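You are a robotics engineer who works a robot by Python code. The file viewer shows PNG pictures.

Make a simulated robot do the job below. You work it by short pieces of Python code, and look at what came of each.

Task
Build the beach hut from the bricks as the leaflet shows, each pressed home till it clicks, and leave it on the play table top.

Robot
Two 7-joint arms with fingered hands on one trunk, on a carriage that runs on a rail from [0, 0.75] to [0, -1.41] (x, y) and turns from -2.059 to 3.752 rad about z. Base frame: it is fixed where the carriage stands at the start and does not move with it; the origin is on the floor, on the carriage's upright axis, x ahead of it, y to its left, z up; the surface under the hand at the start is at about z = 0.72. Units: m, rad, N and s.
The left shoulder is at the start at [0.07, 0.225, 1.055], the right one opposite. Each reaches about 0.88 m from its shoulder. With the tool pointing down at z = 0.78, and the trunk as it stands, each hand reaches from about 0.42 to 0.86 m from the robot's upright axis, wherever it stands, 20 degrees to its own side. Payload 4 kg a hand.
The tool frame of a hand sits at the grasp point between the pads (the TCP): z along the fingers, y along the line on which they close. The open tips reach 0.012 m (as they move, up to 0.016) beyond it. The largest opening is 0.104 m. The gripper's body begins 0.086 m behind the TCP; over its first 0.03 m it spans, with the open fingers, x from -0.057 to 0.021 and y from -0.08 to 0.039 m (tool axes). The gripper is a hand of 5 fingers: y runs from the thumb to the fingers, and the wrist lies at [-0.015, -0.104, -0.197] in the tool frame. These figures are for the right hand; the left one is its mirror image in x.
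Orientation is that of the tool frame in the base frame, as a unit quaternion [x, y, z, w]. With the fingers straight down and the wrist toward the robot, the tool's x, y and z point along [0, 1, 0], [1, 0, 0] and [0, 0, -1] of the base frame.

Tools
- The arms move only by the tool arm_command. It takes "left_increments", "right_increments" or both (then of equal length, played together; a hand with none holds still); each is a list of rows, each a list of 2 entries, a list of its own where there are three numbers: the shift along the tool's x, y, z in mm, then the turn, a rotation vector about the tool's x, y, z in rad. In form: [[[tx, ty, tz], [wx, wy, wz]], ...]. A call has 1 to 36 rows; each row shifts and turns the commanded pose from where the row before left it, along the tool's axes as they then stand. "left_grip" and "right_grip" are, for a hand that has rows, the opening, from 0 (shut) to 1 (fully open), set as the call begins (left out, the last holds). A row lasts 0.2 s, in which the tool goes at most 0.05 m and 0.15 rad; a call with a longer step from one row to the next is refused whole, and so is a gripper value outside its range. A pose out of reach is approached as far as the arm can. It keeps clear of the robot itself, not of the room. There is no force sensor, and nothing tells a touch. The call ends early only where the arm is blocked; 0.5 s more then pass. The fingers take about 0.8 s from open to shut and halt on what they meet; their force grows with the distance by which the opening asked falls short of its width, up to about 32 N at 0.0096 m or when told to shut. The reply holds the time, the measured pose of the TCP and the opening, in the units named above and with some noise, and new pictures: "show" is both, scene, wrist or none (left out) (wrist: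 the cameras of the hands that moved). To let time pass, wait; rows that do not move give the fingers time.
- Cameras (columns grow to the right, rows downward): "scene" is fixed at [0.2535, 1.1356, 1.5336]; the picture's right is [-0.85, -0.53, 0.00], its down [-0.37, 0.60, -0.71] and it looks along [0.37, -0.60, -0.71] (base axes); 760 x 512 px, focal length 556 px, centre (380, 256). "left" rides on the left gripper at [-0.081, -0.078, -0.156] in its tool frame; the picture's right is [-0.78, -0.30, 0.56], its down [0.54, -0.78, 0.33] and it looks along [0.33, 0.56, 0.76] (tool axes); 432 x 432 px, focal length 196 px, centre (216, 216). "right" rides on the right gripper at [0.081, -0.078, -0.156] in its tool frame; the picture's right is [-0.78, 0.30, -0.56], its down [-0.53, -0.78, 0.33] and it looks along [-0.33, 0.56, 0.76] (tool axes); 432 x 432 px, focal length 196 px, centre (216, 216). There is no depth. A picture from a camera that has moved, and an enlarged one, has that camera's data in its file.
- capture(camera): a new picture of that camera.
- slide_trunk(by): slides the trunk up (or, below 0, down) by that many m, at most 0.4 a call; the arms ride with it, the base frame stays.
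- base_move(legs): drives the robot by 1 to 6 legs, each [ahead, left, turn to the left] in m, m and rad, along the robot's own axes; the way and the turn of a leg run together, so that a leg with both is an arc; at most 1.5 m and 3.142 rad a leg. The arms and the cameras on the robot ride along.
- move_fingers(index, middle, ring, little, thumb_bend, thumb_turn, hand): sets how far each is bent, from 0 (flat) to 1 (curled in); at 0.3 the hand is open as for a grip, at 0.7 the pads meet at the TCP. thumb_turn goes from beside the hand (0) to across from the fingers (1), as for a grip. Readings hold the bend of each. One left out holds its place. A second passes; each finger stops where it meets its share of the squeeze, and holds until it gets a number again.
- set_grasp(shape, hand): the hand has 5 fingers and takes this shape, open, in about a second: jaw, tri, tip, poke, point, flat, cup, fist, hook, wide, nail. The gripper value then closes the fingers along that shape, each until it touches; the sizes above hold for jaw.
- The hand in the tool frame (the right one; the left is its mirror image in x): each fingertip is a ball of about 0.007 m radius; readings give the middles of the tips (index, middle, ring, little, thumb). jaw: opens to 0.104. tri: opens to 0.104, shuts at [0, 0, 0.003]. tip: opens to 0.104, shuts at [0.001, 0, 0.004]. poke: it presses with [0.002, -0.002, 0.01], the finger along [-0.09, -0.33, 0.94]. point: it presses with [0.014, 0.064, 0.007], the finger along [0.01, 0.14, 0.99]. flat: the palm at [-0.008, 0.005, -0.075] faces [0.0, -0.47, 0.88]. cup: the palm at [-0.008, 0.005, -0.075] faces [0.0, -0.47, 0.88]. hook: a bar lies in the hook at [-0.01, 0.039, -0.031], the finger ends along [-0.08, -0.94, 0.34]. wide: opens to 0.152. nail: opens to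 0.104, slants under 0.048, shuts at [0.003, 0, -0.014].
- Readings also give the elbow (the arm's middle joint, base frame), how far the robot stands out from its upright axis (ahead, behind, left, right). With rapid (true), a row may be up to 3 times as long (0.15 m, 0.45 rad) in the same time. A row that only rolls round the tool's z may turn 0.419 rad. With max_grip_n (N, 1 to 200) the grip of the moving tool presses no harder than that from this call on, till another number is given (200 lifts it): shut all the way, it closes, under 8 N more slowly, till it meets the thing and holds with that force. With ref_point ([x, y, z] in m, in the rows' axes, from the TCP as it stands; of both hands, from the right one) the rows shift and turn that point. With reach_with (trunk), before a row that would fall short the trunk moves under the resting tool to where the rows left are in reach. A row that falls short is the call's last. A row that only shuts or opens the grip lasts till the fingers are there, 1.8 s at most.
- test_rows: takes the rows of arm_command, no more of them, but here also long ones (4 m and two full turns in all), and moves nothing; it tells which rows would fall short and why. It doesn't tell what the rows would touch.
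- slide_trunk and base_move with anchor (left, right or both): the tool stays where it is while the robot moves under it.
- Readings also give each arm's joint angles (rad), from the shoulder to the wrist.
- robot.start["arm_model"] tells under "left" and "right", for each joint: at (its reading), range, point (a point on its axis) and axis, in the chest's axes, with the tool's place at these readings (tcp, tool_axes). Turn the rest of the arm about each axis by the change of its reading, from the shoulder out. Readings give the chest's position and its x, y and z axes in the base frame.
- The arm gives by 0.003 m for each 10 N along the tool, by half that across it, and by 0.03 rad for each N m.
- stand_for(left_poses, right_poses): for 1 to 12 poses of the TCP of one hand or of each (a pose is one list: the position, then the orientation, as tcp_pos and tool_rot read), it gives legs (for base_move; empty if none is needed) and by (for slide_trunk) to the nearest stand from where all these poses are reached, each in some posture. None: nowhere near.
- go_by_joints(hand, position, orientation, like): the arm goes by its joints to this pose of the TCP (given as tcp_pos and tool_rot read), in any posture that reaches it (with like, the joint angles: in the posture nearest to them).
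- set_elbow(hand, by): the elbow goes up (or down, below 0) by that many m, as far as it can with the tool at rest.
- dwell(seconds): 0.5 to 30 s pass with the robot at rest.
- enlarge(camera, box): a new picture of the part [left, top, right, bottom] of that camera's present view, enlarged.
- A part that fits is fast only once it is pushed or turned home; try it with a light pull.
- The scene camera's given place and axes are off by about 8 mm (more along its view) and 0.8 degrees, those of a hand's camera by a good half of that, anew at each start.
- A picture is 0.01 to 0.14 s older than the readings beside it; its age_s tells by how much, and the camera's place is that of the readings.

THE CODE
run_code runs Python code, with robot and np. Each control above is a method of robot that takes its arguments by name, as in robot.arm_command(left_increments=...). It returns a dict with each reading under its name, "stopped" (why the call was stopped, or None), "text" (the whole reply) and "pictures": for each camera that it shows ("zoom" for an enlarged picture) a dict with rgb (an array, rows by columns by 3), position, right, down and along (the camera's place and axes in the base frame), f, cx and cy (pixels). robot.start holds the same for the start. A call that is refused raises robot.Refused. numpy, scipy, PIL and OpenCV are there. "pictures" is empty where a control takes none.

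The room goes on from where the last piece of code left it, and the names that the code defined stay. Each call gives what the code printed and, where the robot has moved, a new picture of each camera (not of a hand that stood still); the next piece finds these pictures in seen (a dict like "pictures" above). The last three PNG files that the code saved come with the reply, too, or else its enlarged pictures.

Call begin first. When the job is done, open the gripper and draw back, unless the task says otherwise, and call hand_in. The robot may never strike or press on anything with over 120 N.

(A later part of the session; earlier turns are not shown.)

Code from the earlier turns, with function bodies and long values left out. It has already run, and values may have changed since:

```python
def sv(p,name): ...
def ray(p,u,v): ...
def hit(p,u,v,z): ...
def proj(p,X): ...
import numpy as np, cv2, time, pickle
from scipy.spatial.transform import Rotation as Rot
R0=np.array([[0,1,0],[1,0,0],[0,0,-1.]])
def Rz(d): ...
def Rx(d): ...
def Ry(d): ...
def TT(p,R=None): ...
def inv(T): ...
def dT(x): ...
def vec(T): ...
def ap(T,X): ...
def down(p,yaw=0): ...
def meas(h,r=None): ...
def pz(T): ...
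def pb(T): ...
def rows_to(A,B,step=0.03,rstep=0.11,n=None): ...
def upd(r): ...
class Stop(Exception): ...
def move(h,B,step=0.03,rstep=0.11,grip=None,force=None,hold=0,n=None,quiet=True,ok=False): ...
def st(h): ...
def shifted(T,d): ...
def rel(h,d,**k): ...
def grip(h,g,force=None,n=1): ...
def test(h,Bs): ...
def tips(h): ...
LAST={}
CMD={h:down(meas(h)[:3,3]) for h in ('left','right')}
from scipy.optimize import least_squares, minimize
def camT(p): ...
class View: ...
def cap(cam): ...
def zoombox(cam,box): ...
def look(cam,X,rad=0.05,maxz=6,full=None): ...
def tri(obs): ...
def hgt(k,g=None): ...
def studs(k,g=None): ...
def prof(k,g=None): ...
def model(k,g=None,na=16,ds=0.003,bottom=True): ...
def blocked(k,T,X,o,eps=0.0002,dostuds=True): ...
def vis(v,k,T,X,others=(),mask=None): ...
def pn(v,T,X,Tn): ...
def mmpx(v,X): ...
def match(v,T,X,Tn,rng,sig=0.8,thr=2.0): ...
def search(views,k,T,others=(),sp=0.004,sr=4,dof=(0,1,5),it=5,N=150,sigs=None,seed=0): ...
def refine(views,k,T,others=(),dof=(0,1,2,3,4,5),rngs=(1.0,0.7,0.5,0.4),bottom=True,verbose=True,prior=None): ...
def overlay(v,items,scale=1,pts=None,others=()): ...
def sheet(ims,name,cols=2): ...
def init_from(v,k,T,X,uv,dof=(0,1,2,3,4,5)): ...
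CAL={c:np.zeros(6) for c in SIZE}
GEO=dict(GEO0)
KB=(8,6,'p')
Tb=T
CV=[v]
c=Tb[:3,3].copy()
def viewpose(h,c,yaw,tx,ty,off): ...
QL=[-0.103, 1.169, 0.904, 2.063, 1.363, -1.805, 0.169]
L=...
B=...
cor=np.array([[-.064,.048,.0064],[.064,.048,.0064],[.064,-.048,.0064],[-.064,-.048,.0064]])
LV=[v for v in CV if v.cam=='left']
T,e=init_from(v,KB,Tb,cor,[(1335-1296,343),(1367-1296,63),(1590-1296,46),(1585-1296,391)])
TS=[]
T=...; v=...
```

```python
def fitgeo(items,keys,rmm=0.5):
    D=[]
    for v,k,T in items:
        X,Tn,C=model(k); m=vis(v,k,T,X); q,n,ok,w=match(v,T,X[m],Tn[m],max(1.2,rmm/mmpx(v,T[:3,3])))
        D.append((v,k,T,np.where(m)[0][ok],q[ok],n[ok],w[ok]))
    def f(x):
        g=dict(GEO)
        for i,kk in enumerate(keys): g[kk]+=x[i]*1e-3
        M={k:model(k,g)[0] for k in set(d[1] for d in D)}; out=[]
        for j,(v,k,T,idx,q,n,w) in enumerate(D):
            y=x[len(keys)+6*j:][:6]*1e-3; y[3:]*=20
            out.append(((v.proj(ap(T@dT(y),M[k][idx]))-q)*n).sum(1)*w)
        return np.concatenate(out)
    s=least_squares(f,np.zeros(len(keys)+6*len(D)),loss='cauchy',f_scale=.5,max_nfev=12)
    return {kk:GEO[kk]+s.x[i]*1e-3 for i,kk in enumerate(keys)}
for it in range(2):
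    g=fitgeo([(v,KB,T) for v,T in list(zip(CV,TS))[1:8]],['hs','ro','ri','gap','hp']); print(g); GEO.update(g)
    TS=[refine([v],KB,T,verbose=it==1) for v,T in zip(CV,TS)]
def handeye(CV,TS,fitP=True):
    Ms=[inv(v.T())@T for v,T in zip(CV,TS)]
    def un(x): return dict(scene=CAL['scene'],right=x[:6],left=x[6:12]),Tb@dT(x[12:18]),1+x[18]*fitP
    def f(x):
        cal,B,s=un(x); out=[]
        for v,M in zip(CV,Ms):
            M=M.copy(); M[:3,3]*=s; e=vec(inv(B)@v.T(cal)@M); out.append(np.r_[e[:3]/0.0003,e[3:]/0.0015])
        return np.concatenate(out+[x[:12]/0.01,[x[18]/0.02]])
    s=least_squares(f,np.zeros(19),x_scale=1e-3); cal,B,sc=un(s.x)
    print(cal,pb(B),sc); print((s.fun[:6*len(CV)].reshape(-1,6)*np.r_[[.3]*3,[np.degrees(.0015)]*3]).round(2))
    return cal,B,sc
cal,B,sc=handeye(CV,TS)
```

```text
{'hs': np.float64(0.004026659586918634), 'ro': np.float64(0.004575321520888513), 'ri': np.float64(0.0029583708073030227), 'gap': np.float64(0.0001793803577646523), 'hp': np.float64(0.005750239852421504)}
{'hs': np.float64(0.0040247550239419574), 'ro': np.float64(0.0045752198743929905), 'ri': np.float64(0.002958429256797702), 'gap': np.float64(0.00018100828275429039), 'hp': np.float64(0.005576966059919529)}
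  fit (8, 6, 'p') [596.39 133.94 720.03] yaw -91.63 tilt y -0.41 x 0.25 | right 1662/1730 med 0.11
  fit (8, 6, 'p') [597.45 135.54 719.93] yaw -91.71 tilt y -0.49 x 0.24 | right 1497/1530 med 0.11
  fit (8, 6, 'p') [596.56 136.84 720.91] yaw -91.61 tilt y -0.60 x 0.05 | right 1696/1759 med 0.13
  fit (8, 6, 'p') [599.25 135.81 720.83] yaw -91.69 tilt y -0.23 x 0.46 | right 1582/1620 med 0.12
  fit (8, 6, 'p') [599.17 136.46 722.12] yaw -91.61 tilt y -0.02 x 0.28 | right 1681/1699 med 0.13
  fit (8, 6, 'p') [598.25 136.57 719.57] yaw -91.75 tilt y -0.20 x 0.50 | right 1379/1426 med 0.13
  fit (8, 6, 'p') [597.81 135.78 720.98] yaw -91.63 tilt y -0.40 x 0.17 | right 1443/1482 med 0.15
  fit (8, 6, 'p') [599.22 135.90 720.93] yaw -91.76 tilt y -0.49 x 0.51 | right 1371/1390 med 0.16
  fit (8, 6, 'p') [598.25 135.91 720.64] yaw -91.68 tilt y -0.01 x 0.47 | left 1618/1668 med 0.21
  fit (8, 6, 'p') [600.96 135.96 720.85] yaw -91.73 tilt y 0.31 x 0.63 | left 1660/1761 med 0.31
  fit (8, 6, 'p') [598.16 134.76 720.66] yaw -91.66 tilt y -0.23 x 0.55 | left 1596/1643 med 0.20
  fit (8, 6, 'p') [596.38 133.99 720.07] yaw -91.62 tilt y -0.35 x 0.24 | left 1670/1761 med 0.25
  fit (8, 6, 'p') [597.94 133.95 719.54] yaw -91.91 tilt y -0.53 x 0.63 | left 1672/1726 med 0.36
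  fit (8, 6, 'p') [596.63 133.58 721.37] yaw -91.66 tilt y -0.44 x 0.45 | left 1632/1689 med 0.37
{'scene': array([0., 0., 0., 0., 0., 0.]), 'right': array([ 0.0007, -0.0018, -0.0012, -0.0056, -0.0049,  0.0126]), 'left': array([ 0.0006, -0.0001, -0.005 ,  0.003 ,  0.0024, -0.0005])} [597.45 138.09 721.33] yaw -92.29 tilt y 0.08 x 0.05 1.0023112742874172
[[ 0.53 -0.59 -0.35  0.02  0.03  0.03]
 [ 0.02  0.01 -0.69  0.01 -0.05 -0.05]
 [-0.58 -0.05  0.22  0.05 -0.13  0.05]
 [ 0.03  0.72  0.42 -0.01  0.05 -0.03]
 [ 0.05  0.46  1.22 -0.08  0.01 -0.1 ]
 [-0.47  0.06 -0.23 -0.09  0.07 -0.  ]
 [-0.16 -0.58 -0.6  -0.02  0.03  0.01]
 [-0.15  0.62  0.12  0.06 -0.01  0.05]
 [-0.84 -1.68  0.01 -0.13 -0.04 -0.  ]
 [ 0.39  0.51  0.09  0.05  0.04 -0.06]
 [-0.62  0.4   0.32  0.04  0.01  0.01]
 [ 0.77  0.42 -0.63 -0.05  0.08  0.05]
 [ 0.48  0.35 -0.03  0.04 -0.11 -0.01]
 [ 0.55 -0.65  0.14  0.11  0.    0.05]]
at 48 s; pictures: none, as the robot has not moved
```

```python
CAL.update(cal); Tb=B; GEO['hp']=0.0064; Tb=shifted(Tb,[0,0,-0.0008])
lib3=r'''
AM=robot.start['arm_model']
def fk(h,q,full=False):
    m=AM[h]; T=np.eye(4); pts=[]
    for i in range(7):
        p=np.array(m['point'][i]); a=np.array(m['axis'][i]); a/=np.linalg.norm(a)
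        pts.append(ap(T,p))
        R=Rot.from_rotvec(a*(q[i]-m['at'][i])).as_matrix(); T=T@TT(p-R@p,R)
    E=T@TT(m['tcp'],R0); C=TT(LAST['r']['chest position'],np.array(LAST['r']['chest axes']).T)
    return (C@E,ap(C,np.array(pts))) if full else C@E
def ik(h,B,q0,w=0.003):
    rg=np.array(AM[h]['range']); q0=np.clip(q0,rg[:,0]+.06,rg[:,1]-.06)
    def f(q): e=vec(inv(B)@fk(h,q)); return np.r_[e[:3]*3,e[3:],w*(q-q0)]
    s=least_squares(f,q0,bounds=(rg[:,0]+.05,rg[:,1]-.05),max_nfev=60); return s.x,np.linalg.norm(s.fun[:6])
def jq(h): return np.array(LAST['r'][h+'_joint angles'])
def goj(h,B,like=None):
    kw={} if like is None else dict(like=[float(x) for x in like])
    r=upd(robot.go_by_joints(hand=h,position=[float(x) for x in B[:3,3]],orientation=[float(x) for x in Rot.from_matrix(B[:3,:3]).as_quat()],**kw)); CMD[h]=B.copy()
    if r.get('stopped'): CMD[h]=meas(h); raise Stop(r['stopped'])
    return r
'''
open('lib3.py','w').write(lib3); exec(lib3)
print(pz(fk('left',jq('left'))),pz(meas('left'))); print(pz(fk('right',jq('right'))),pz(meas('right')))
W=[down([0.55,0.25,0.95],-30),down([0.40,0.55,1.0],0)]
print(test('left',W))
move('left',W); st('left'); print(jq('left'),LAST['r']['left_elbow'])
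```

```text
[593.8 188.3 853.5] yaw -40.07 tilt y -14.98 x -0.18 [594.8 186.4 853.4] yaw -40.11 tilt y -15.02 x -0.14
[379.0 -494.9 999.8] yaw -0.07 tilt y -0.22 x -0.03 [380.5 -495.2 998.9] yaw -0.08 tilt y -0.40 x -0.08
every row is in reach
left fingertips at the last pose, as now bent (base frame): [[0.458, 0.544, 0.996], [0.459, 0.561, 0.995], [0.46, 0.578, 0.999], [0.457, 0.593, 1.018], [0.341, 0.55, 0.997]]
left cmd [400.0 550.0 1000.0] yaw 0.00 tilt y 0.00 x 0.00 | meas [400.4 551.0 1000.9] yaw -0.16 tilt y -0.24 x -0.08 gap 0.104 t 51.7
[-0.035  1.251  0.85   1.833  1.37  -1.768  0.017] [0.0814, 0.5506, 0.9606]
at 52 s; pictures: scene, left
```

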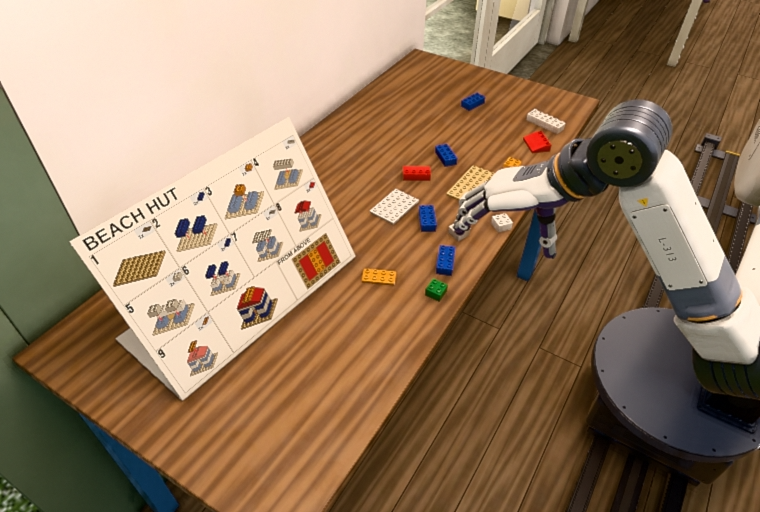

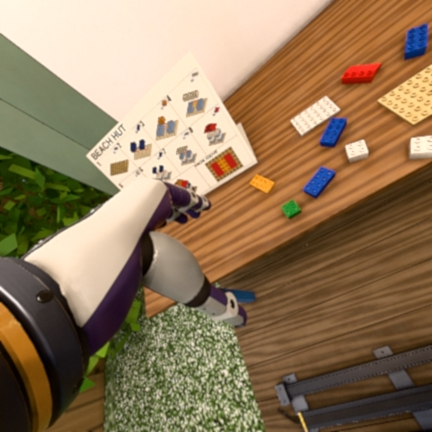

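```python
B=down([0.29,0.58,0.95],10); tx=test('left',B); print(tx)
if 'every row' in tx: move('left',B); st('left'); print(jq('left'))
for yaw in (-30,0,30,60,90,120):
    print(yaw,test('right',[down([0.55,-0.15,0.9],20),down([0.6,0.1,0.85],yaw),down([0.6,0.138,0.74],yaw)]).split('\n')[0])
SV={}
SV['a']=zoombox('scene',[410,130,537,215]); SV['b']=zoombox('scene',[450,80,577,165]); SV['c']=zoombox('scene',[360,160,487,245]); SV['d']=zoombox('scene',[350,225,477,310]); SV['e']=zoombox('scene',[410,190,537,275])
sheet([SV[k] for k in 'abce'],'o.png',2)
```

```text
every row is in reach
left fingertips at the last pose, as now bent (base frame): [[0.349, 0.584, 0.946], [0.347, 0.601, 0.945], [0.345, 0.618, 0.949], [0.339, 0.632, 0.968], [0.232, 0.57, 0.947]]
left cmd [290.0 580.0 950.0] yaw 10.00 tilt y 0.00 x 0.00 | meas [290.0 580.1 947.8] yaw 9.98 tilt y 0.16 x 0.01 gap 0.104 t 53.2
[-0.428  0.97   1.36   2.032  1.302 -1.868 -0.026]
-30 every row is in reach
0 every row is in reach
30 every row is in reach
60 every row is in reach
90 every row is in reach
120 right hand would fall short: row 24 (row 24: the arm would meet the robot's body; short by 0.022 m and 0.0 rad; the last pose is in reach with the trunk moved by -0.05 m; with reach_with the robot looks for a place from which the rows are in reach)
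at 53 s; pictures: scene, left, o.png
```

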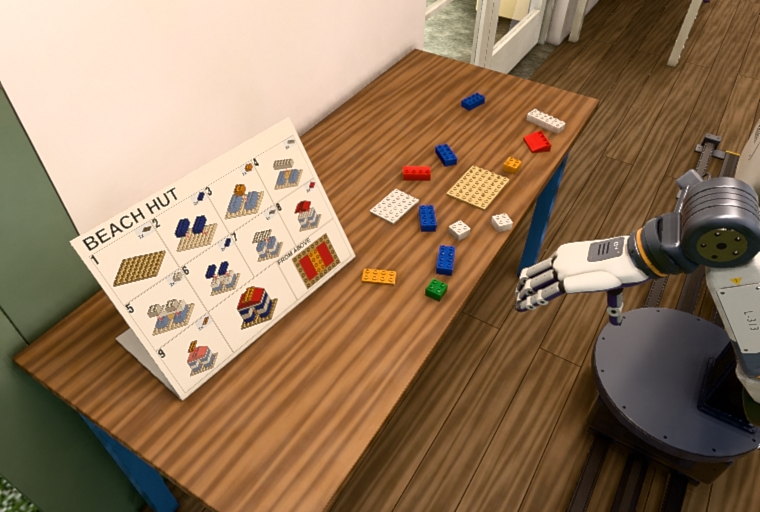

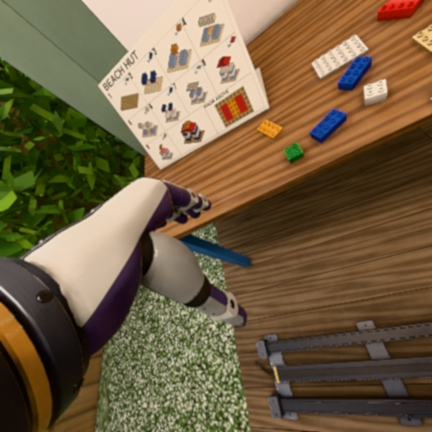

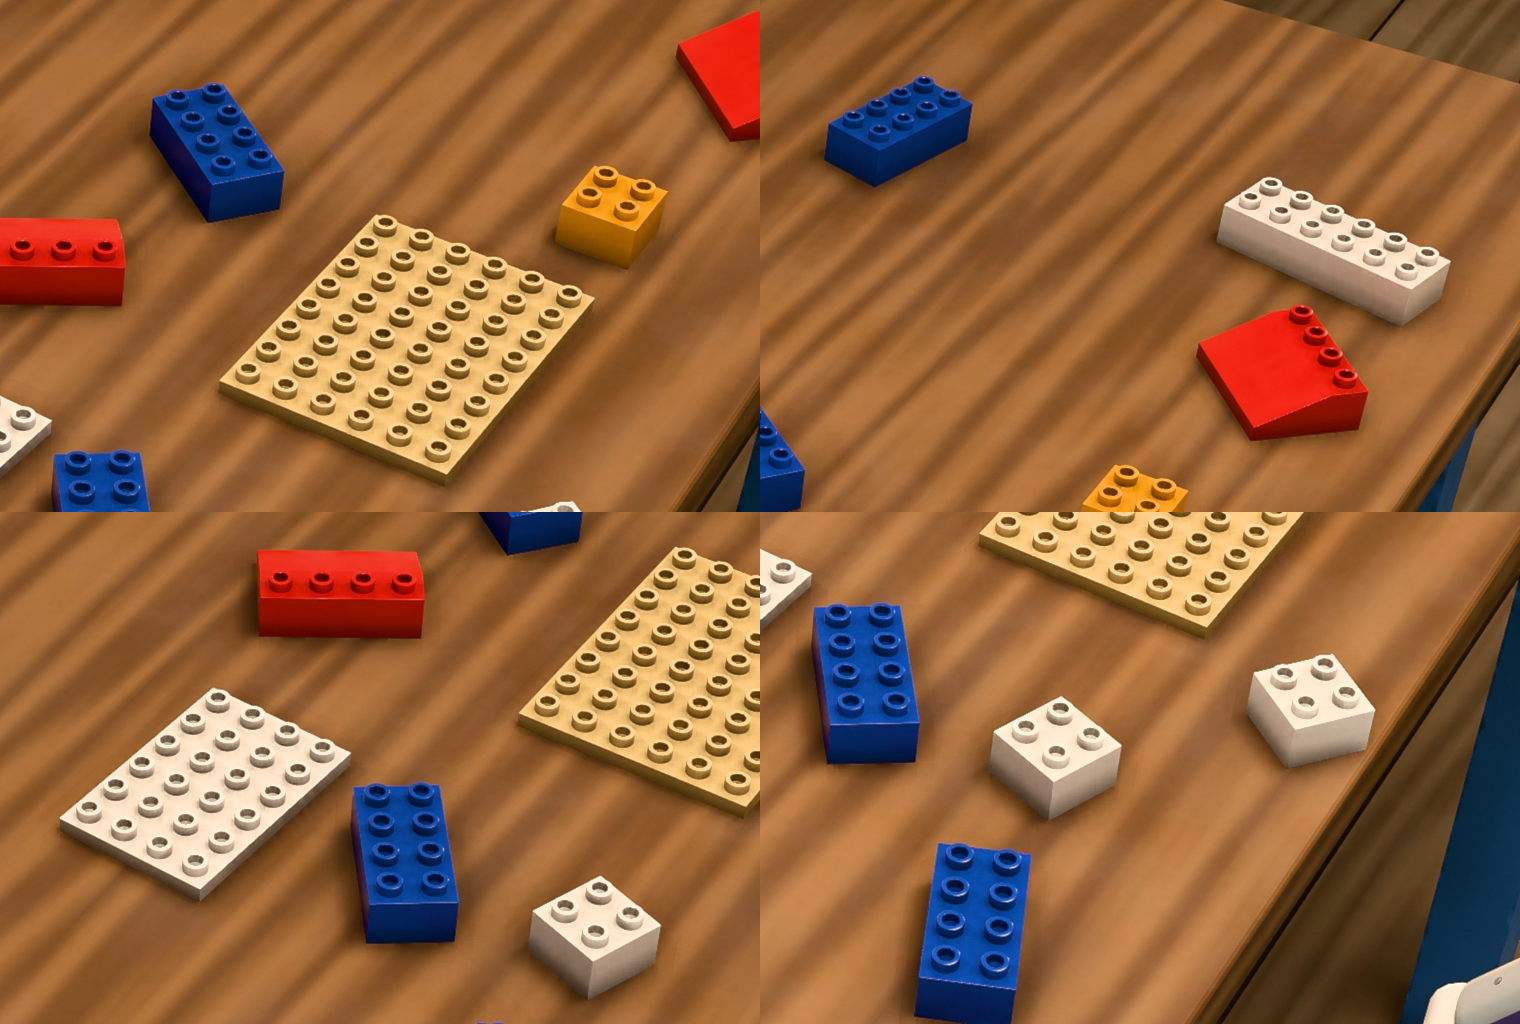

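```python
v=SV['a']
T,e=init_from(v,KB,Tb,cor,[(219,382),(375,214),(595,298),(447,474)],dof=(0,1,5)); print(pb(T),e)
T=search([v],KB,T,sp=.002,sr=1); T=refine([v],KB,T,dof=(0,1,5)); T=refine([v],KB,T)
CAL['scene']=vec(inv(v.G)@Tb@inv(T)@v.G); print(CAL['scene'])
ZT=Tb[2,3]
Tb=TT(Tb[:3,3],Rz(-92.29))
KIND=dict(blueA=(4,2,'b'),blueB=(4,2,'b'),blueC=(4,2,'b'),blueD=(4,2,'b'),w26=(6,2,'b'),w22a=(2,2,'b'),w22b=(2,2,'b'),orange=(2,2,'b'),green=(2,2,'b'),redA=(4,3,'s'),redB=(4,3,'s'),wplate=(6,4,'p'),oplate=(4,2,'p'),base=KB)
# stud picks: (view, first stud (min x, max y), last stud (max x, min y) as diagonal)
def from_studs(v,k,uvs,idx):
    S=studs(k)[idx]; Pw=np.array([v.hit(*u,ZT+hgt(k)+GEO['hs']) for u in uvs])
    a=np.arctan2(*(Pw[1]-Pw[0])[1::-1])-np.arctan2(*(S[1]-S[0])[1::-1]); R=Rz(np.degrees(a))
    p=Pw.mean(0)-R@S.mean(0); p[2]=ZT
    print('   len',np.linalg.norm(Pw[1]-Pw[0]),np.linalg.norm(S[1]-S[0]))
    return TT(p,R)
SV['d']=zoombox('scene',[350,230,477,315])
pk=dict(blueB=('a',[(177,96),(223,162)],[0,6]),orange=('a',[(606,172),(643,186)],[0,2]),blueA=('b',[(94,116),(165,80)],[0,6]),w26=('b',[(490,197),(646,268)],[0,10]),redA=('b',[(541,311),(585,376)],[0,3]),
 redB=('c',[(404,68),(280,67)],[0,3]),wplate=('c',[(217,186),(88,297)],[0,20]),blueC=('c',[(376,280),(389,370)],[0,6]),w22a=('c',[(599,376),(631,403)],[0,2]),w22b=('e',[(523,162),(565,152)],[0,2]),blueD=('d',[(558,102),(544,206)],[0,6]),oplate=('d',[(103,245),(249,259)],[0,6]),green=('d',[(508,306),(553,327)],[0,2]))
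PO={'base':Tb}
for n,(vk,uvs,idx) in pk.items():
    k=KIND[n]; v=SV[vk]; T=from_studs(v,k,uvs,idx)
    if k[2]!='s':
        # the picked row may be either outer row: take the better one
        best=None
        for sh in (0,-(k[1]-1)*GEO['P']):
            T2=T@TT([0,sh,0]); X,Tn,C=model(k); T2=search([v],k,T2,sp=.001,sr=1,it=3); m=vis(v,k,T2,X); uv,nn=pn(v,T2,X[m],Tn[m]); s=np.sqrt(v.resp(1,uv,nn)).mean()
            if best is None or s>best[0]: best=(s,T2)
        T=best[1]
    print(n); PO[n]=refine([v],k,T,dof=(0,1,5))
sheet([overlay(SV[k],[(KIND[n],PO[n]) for n in PO]) for k in 'abcd'],'o.png',2)
```

```text
[603.61 134.61 720.53] yaw -92.33 tilt y 0.08 x 0.05 3.961034846855682
  fit (8, 6, 'p') [603.24 134.96 720.53] yaw -92.40 tilt y 0.08 x 0.05 | scene 834/1746 med 0.79
  fit (8, 6, 'p') [597.54 152.20 735.20] yaw -92.38 tilt y -0.24 x 0.53 | scene 1452/1746 med 0.33
[ 0.0062 -0.0091  0.0178 -0.0092  0.0015 -0.0038]
   len 0.048105270342844605 0.048
blueB
  fit (4, 2, 'b') [714.42 73.71 720.53] yaw 139.57 tilt y 0.00 x 0.00 | scene 320/361 med 0.48
   len 0.01610338573421832 0.016
orange
  fit (2, 2, 'b') [560.91 28.77 720.53] yaw 178.85 tilt y 0.00 x 0.00 | scene 183/202 med 0.36
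   len 0.04873198116063094 0.048
blueA
  fit (4, 2, 'b') [766.26 -190.47 720.53] yaw -106.83 tilt y 0.00 x 0.00 | scene 295/353 med 0.50
   len 0.0799018601104734 0.08
w26
  fit (6, 2, 'b') [561.59 -200.29 720.53] yaw 166.77 tilt y 0.00 x 0.00 | scene 416/508 med 0.61
   len 0.048748628244426835 0.048
redA
  fit (4, 3, 's') [546.53 -98.64 720.53] yaw 132.20 tilt y 0.00 x 0.00 | scene 186/263 med 0.46
   len 0.04805580004876166 0.048
redB
  fit (4, 3, 's') [743.42 167.94 720.53] yaw 30.47 tilt y 0.00 x 0.00 | scene 185/263 med 0.46
   len 0.08043881848069787 0.08
wplate
  fit (6, 4, 'p') [726.20 298.68 720.53] yaw 84.67 tilt y 0.00 x 0.00 | scene 693/925 med 0.40
   len 0.048463238997415475 0.048
blueC
  fit (4, 2, 'b') [642.39 301.48 720.53] yaw 124.16 tilt y 0.00 x 0.00 | scene 335/363 med 0.33
   len 0.01697301694734119 0.016
w22a
  fit (2, 2, 'b') [567.03 300.37 720.53] yaw 157.64 tilt y 0.00 x 0.00 | scene 173/202 med 0.41
   len 0.016641637715155873 0.016
w22b
  fit (2, 2, 'b') [500.88 229.88 720.53] yaw -129.17 tilt y 0.00 x 0.00 | scene 147/203 med 0.43
   len 0.04885535028531921 0.048
blueD
  fit (4, 2, 'b') [551.66 392.27 720.53] yaw 111.89 tilt y 0.00 x 0.00 | scene 328/352 med 0.42
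   len 0.04794836098201493 0.048
oplate
  fit (4, 2, 'p') [643.34 496.01 720.53] yaw -155.21 tilt y 0.00 x 0.00 | scene 330/350 med 0.35
   len 0.01613377666786852 0.016
green
  fit (2, 2, 'b') [530.88 471.48 720.53] yaw -179.33 tilt y 0.00 x 0.00 | scene 184/204 med 0.34
at 53 s; pictures: o.png
```

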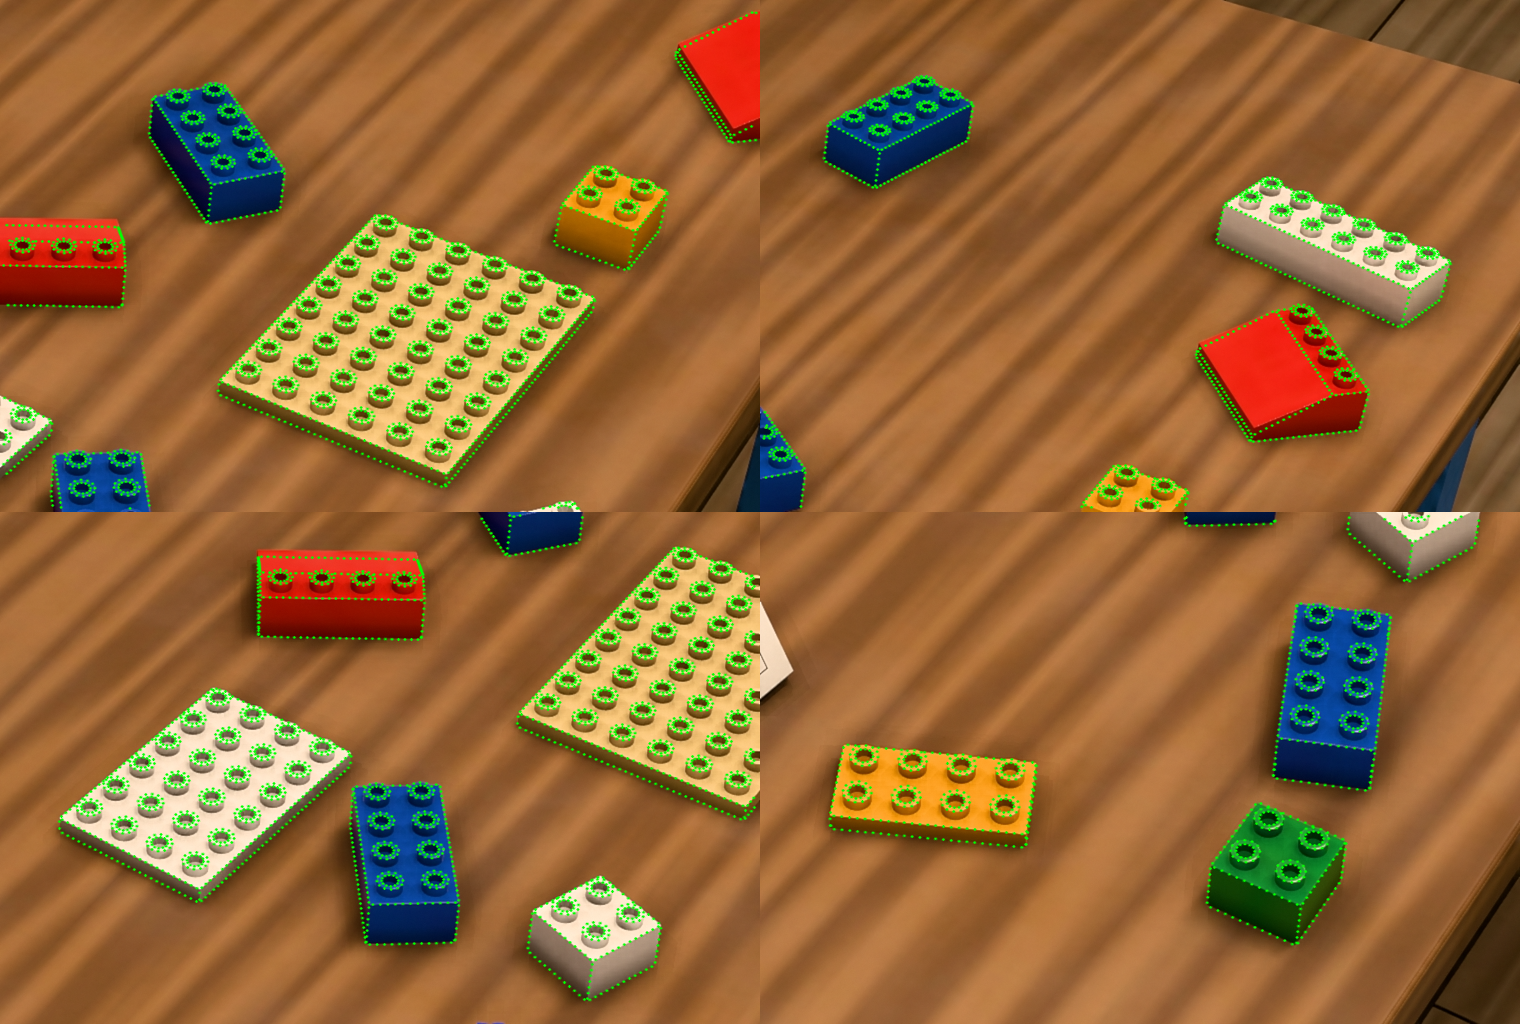

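```python
GEO['lip']=0.0064
def others(n): return [(KIND[m],PO[m]) for m in PO if m!=n]
SUR={}
def survey(B,names):
    tx=test('right',B).split('\n')[0]
    if 'every row' not in tx: print(tx); return
    move('right',B,hold=3); upd(robot.dwell(seconds=0.5)); st('right'); print(jq('right'))
    full=cap('right')
    for n in names:
        SUR.setdefault(n,[]).append(look('right',PO[n][:3,3]+[0,0,.01],0.055 if n!='base' else .085,full=full))
survey(down([0.58,-0.28,0.88],0),['w26','redA','blueA'])
survey(down([0.66,-0.22,0.88],30),['w26','redA','blueA','orange'])
survey(down([0.68,0.0,0.86],30),['orange','blueB','redB','base'])
survey(down([0.68,0.2,0.86],45),['wplate','blueC','w22a','w22b','blueD','base'])
ims=[]
for n,vs in SUR.items():
    for v in vs: ims.append(overlay(v,[(KIND[n],PO[n])]))
sheet(ims,'o.png',5)
```

```text
right cmd [580.0 -280.0 880.0] yaw 0.00 tilt y 0.00 x 0.00 | meas [580.0 -279.9 880.9] yaw -0.08 tilt y -0.16 x 0.00 gap 0.1036 t 56.8
[ 1.906  1.068 -1.915  1.92   1.175 -1.061  0.984]
right cmd [660.0 -220.0 880.0] yaw 30.00 tilt y 0.00 x 0.00 | meas [660.0 -219.3 879.9] yaw 30.00 tilt y -0.16 x -0.04 gap 0.1036 t 59.1
[ 1.787  0.827 -1.824  1.499  1.623 -0.846  0.164]
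right cmd [680.0 0.0 860.0] yaw 30.00 tilt y 0.00 x 0.00 | meas [679.8 1.6 860.2] yaw 30.16 tilt y -0.11 x -0.20 gap 0.1036 t 62.0
[ 1.745  0.309 -1.843  1.297  1.452 -0.834  0.576]
right cmd [680.0 200.0 860.0] yaw 45.00 tilt y 0.00 x 0.00 | meas [680.1 199.9 860.1] yaw 44.97 tilt y 0.00 x 0.00 gap 0.1036 t 64.7
[ 1.587 -0.279 -1.588  0.574  1.546 -0.929  0.087]
at 65 s; pictures: scene, right
```

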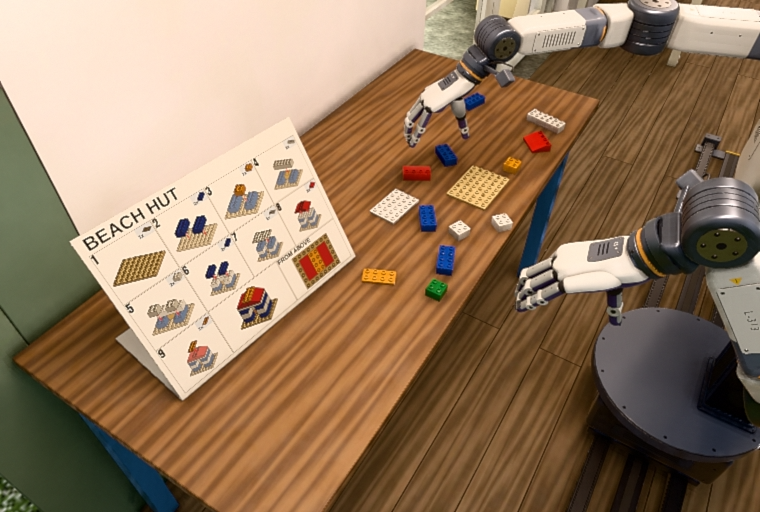

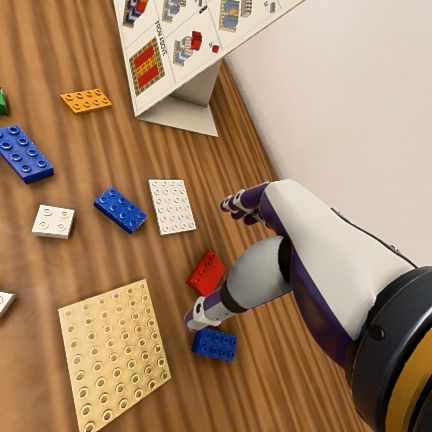

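```python
ims=[];FIT={}
for n,vs in SUR.items():
    for v in vs:
        k=KIND[n]; print(n,end=' ')
        try:
            T=search([v],k,PO[n],sp=.004,sr=1.5); T=refine([v],k,T,dof=(0,1,5),verbose=False); T=refine([v],k,T,dof=(0,1,2,5))
        except Exception as e: print('fail',e); T=PO[n]
        FIT.setdefault(n,[]).append(T); print('      d',((T[:3,3]-PO[n][:3,3])*1e3).round(1))
        ims.append(overlay(v,[(k,T)]))
sheet(ims[:9],'o1.png',3); sheet(ims[9:],'o2.png',3)
```

```text
w26   fit (6, 2, 'b') [561.62 -201.16 720.74] yaw 167.06 tilt y 0.00 x 0.00 | right 477/488 med 0.16
      d [ 0.  -0.9  0.2]
w26   fit (6, 2, 'b') [562.48 -201.70 720.69] yaw 167.09 tilt y 0.00 x 0.00 | right 456/460 med 0.16
      d [ 0.9 -1.4  0.2]
redA   fit (4, 3, 's') [546.66 -98.85 720.62] yaw 132.46 tilt y 0.00 x 0.00 | right 141/176 med 0.20
      d [ 0.1 -0.2  0.1]
redA   fit (4, 3, 's') [547.32 -99.26 720.83] yaw 132.39 tilt y 0.00 x 0.00 | right 161/206 med 0.20
      d [ 0.8 -0.6  0.3]
blueA   fit (4, 2, 'b') [767.00 -191.20 720.20] yaw -106.96 tilt y 0.00 x 0.00 | right 345/360 med 0.27
      d [ 0.7 -0.7 -0.3]
blueA   fit (4, 2, 'b') [767.23 -191.62 721.08] yaw -107.00 tilt y 0.00 x 0.00 | right 351/367 med 0.21
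      d [ 1.  -1.1  0.6]
orange   fit (2, 2, 'b') [561.80 29.70 719.62] yaw 178.59 tilt y 0.00 x 0.00 | right 16/17 med 0.13
      d [ 0.9  0.9 -0.9]
orange   fit (2, 2, 'b') [561.49 27.38 721.12] yaw 178.69 tilt y 0.00 x 0.00 | right 153/181 med 0.35
      d [ 0.6 -1.4  0.6]
blueB   fit (4, 2, 'b') [714.98 72.81 720.66] yaw 139.74 tilt y 0.00 x 0.00 | right 347/367 med 0.19
      d [ 0.6 -0.9  0.1]
redB   fit (4, 3, 's') [743.71 167.62 721.33] yaw 31.33 tilt y 0.00 x 0.00 | right 239/268 med 0.26
      d [ 0.3 -0.3  0.8]
base   fit (8, 6, 'p') [597.87 137.07 721.15] yaw -92.26 tilt y 0.00 x 0.00 | right 1385/1550 med 0.17
      d [ 0.4 -1.   0.6]
base   fit (8, 6, 'p') [597.33 137.51 719.40] yaw -92.41 tilt y 0.00 x 0.00 | right 1664/1697 med 0.14
      d [-0.1 -0.6 -1.1]
wplate   fit (6, 4, 'p') [725.97 298.38 719.85] yaw 84.66 tilt y 0.00 x 0.00 | right 883/933 med 0.21
      d [-0.2 -0.3 -0.7]
blueC   fit (4, 2, 'b') [642.29 301.40 719.64] yaw 124.10 tilt y 0.00 x 0.00 | right 321/367 med 0.26
      d [-0.1 -0.1 -0.9]
w22a   fit (2, 2, 'b') [567.00 300.54 719.11] yaw 157.79 tilt y 0.00 x 0.00 | right 184/206 med 0.18
      d [-0.   0.2 -1.4]
w22b   fit (2, 2, 'b') [498.22 231.51 721.12] yaw -128.52 tilt y 0.00 x 0.00 | right 15/19 med 0.33
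      d [-2.7  1.6  0.6]
blueD   fit (4, 2, 'b') [551.77 392.70 719.42] yaw 111.92 tilt y 0.00 x 0.00 | right 302/308 med 0.17
      d [ 0.1  0.4 -1.1]
at 65 s; pictures: o1.png, o2.png
```

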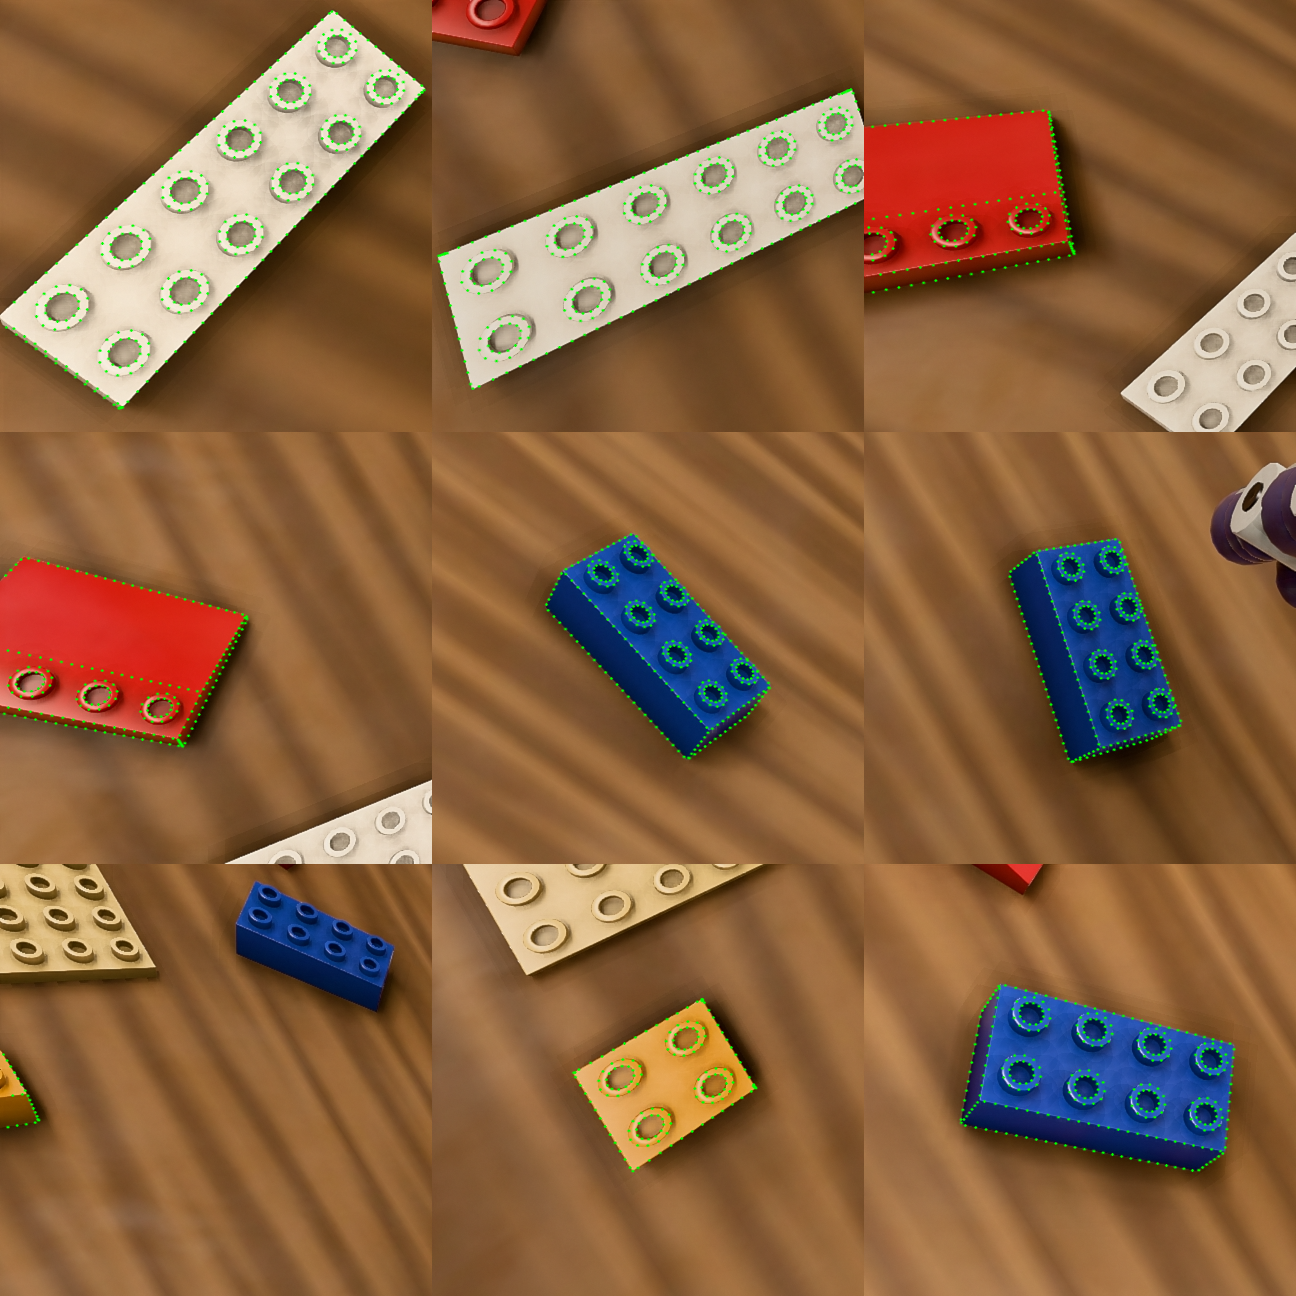

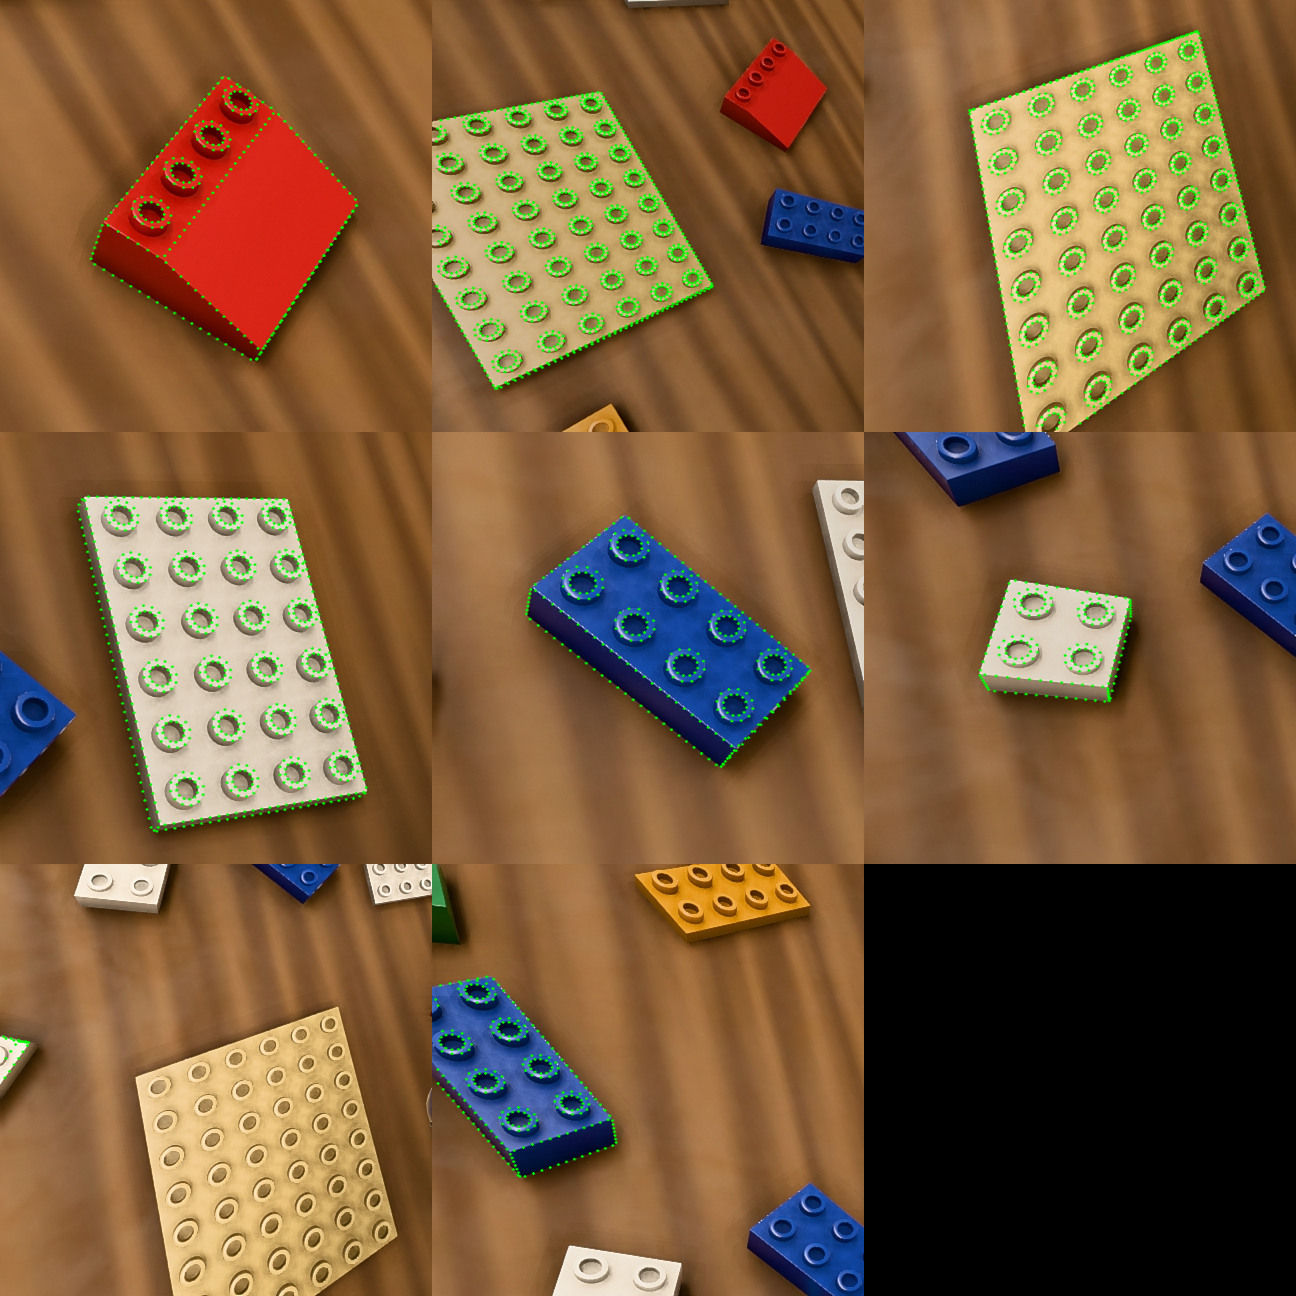

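```python
for n in FIT:
    if n not in('w22b','orange','base'): PO[n]=TT([*np.mean([T[:2,3] for T in FIT[n]],0),0.7203],FIT[n][-1][:3,:3])
ZT=0.7203
for n in PO: PO[n][2,3]=ZT
move('right',down([0.62,0.2,0.84],34))
upd(robot.set_grasp(shape='tri',hand='right'))
ims=[]
for g in (0.8,0.62,0.5,0.4,0.3):
    grip('right',g); upd(robot.dwell(seconds=0.5)); print(g,LAST['r']['right_finger_gap'],LAST['r']['right_bend'],'\n',tips('right')*1e3)
    if g in(0.62,0.3):
        ims.append(look('scene',CMD['right'][:3,3]+[0,0,.04],0.08)); 
vr=look('right',CMD['right'][:3,3],0.06)
sheet(ims+[vr],'o.png',2)
```

```text
0.8 0.0831 [0.38, 0.38, 0.95, 0.96, 0.39, 0.98] 
 [[  8.4  48.8   4. ]
 [ -8.7  48.7   3.8]
 [-24.7  -7.7 -55.4]
 [-37.5  -8.3 -62.4]
 [  0.  -49.2   2.5]]
0.62 0.0656 [0.45, 0.46, 0.95, 0.96, 0.44, 0.99] 
 [[  8.8  40.4   4.6]
 [ -8.7  39.6   4.5]
 [-24.7  -7.7 -55.4]
 [-35.9  -7.6 -62.2]
 [ -0.1 -40.3   2.5]]
0.5 0.0515 [0.5, 0.5, 0.95, 0.96, 0.51, 1.0] 
 [[  9.2  33.    4.3]
 [ -8.8  33.2   4.4]
 [-25.4  -6.8 -56. ]
 [-35.9  -7.6 -62.2]
 [  0.4 -33.2   2.2]]
0.4 0.0416 [0.54, 0.54, 0.95, 0.96, 0.53, 1.0] 
 [[  8.6  26.7   3.7]
 [ -9.9  28.1   5.1]
 [-25.4  -6.8 -56. ]
 [-35.9  -7.6 -62.2]
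 [  0.  -28.1   2.7]]
0.3 0.029 [0.58, 0.58, 0.95, 0.96, 0.59, 1.0] 
 [[  9.1  21.7   3.9]
 [ -8.6  23.1   3.5]
 [-24.7  -6.7 -55.4]
 [-35.9  -8.2 -62.4]
 [ -0.1 -22.3   3.2]]
at 74 s; pictures: scene, right, o.png
```

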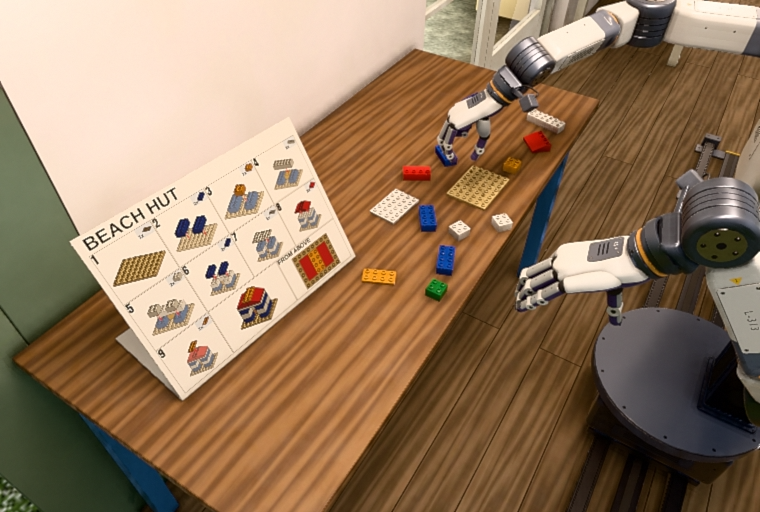

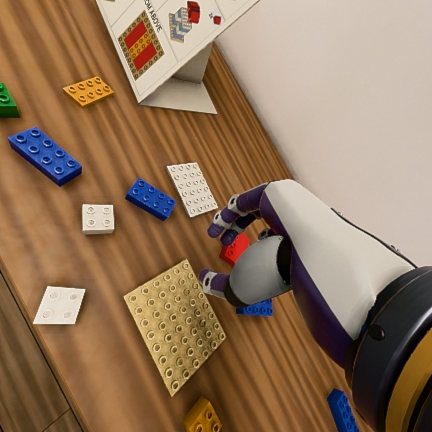

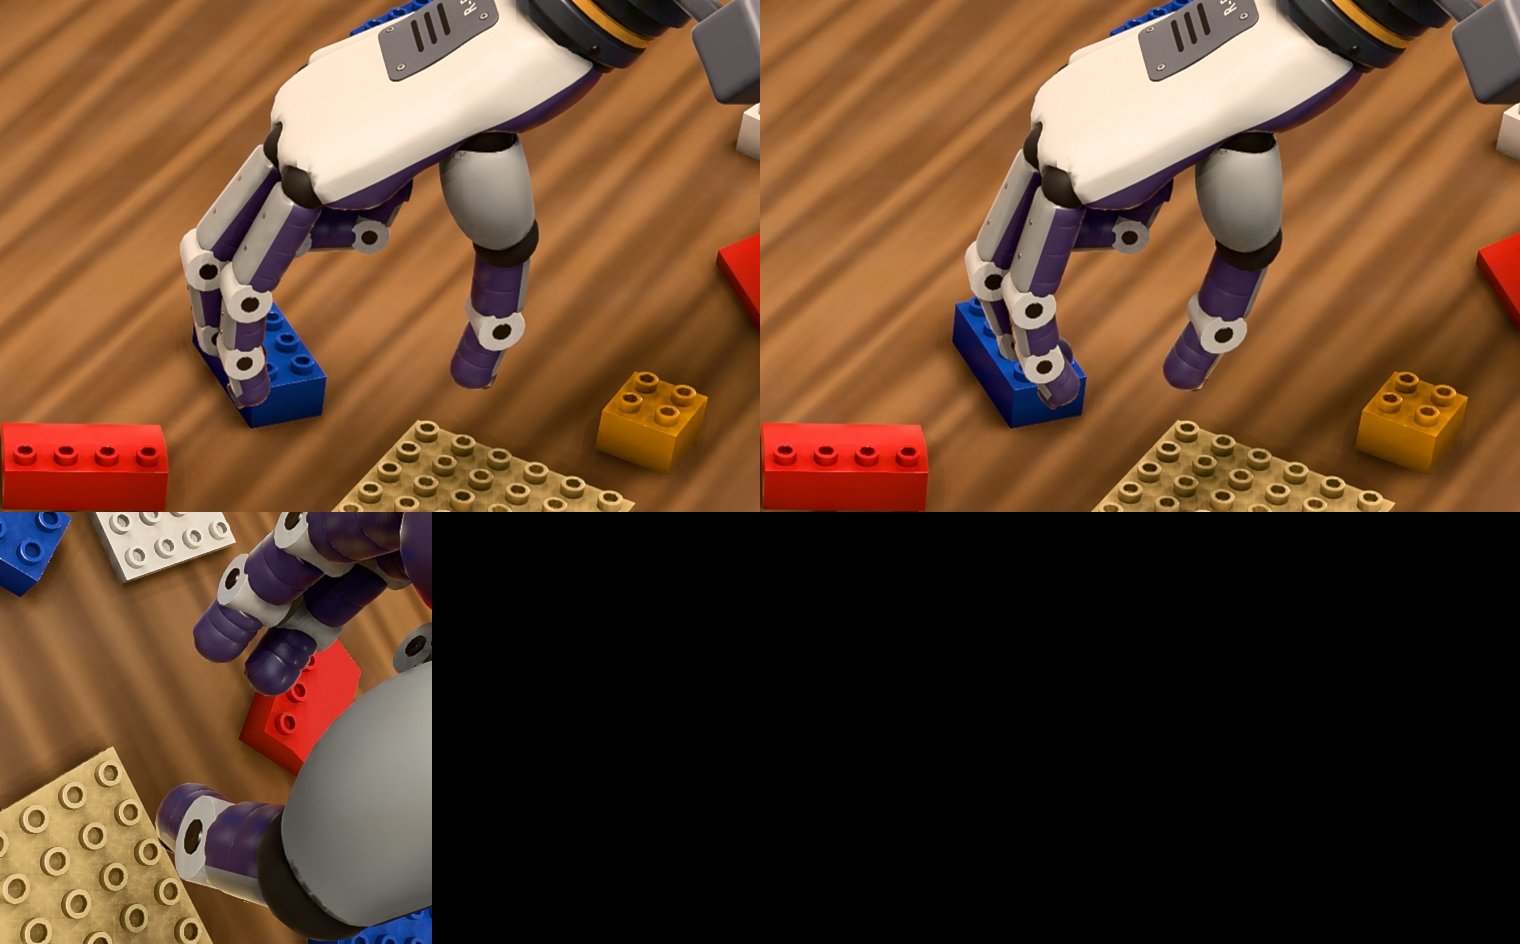

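```python
lib4=r'''
MOUNT={h:inv(down(robot.start[h+'_tcp_pos']))@camT(robot.start['pictures'][h]) for h in('left','right')}
def tool(v): return v.G@inv(MOUNT[v.cam])
def err(A,B):
    "from A to B: shift (base) and turn (base)"
    return B[:3,3]-A[:3,3],Rot.from_matrix(B[:3,:3]@A[:3,:3].T).as_rotvec()
def nudged(T,d,w): return TT(T[:3,3]+d,Rot.from_rotvec(w).as_matrix()@T[:3,:3])
def wait(s=0.5): return upd(robot.dwell(seconds=s))
def settle(h,B,tol=0.0004,it=3,step=0.03,rstep=0.11,go=True,**k):
    if go: move(h,B,step=step,rstep=rstep,hold=1,**k)
    for i in range(it):
        d,w=err(meas(h),B)
        if np.linalg.norm(d)<tol and np.linalg.norm(w)<0.004: break
        if np.linalg.norm(d)>0.006: print('large error',d); break
        move(h,nudged(CMD[h],d,w),hold=1)
def yawof(T): return np.degrees(np.arctan2(T[1,0],T[0,0]))
def flat(T,z=None): return TT([T[0,3],T[1,3],T[2,3] if z is None else z],Rz(yawof(T)))
def locate(n,h='right',rad=0.05,sp=.002):
    v=look(h,PO[n][:3,3]+[0,0,.01],rad); k=KIND[n]
    T=search([v],k,PO[n],sp=sp,sr=1.5); T=refine([v],k,T,dof=(0,1,5),verbose=False); T=refine([v],k,T,dof=(0,1,2,5))
    return v,T
def near(a,ref,mod): return (a-ref+mod/2)%mod-mod/2+ref
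'''
open('lib4.py','w').write(lib4); exec(lib4)
n='blueB'; yaw=near(yawof(PO[n])+90,45,180)
B=down([*PO[n][:2,3],0.775],yaw)
move('right',shifted(B,[0,0,.04]),grip=0.54); settle('right',B); st('right')
v,T=locate(n); print(pb(PO[n]))
vs=look('scene',PO[n][:3,3]+[0,0,.03],0.06)
sheet([overlay(v,[(KIND[n],T)]),vs],'o.png')
```

```text
right cmd [716.1 72.4 774.5] yaw 49.99 tilt y 0.19 x 0.18 | meas [715.5 71.8 773.8] yaw 50.01 tilt y 0.40 x 0.10 gap 0.0538 t 78.5
  fit (4, 2, 'b') [712.57 71.05 719.79] yaw 140.58 tilt y 0.00 x 0.00 | right 24/367 med 0.72
[714.98 72.81 720.30] yaw 139.74 tilt y 0.00 x 0.00
at 79 s; pictures: scene, right, o.png
```

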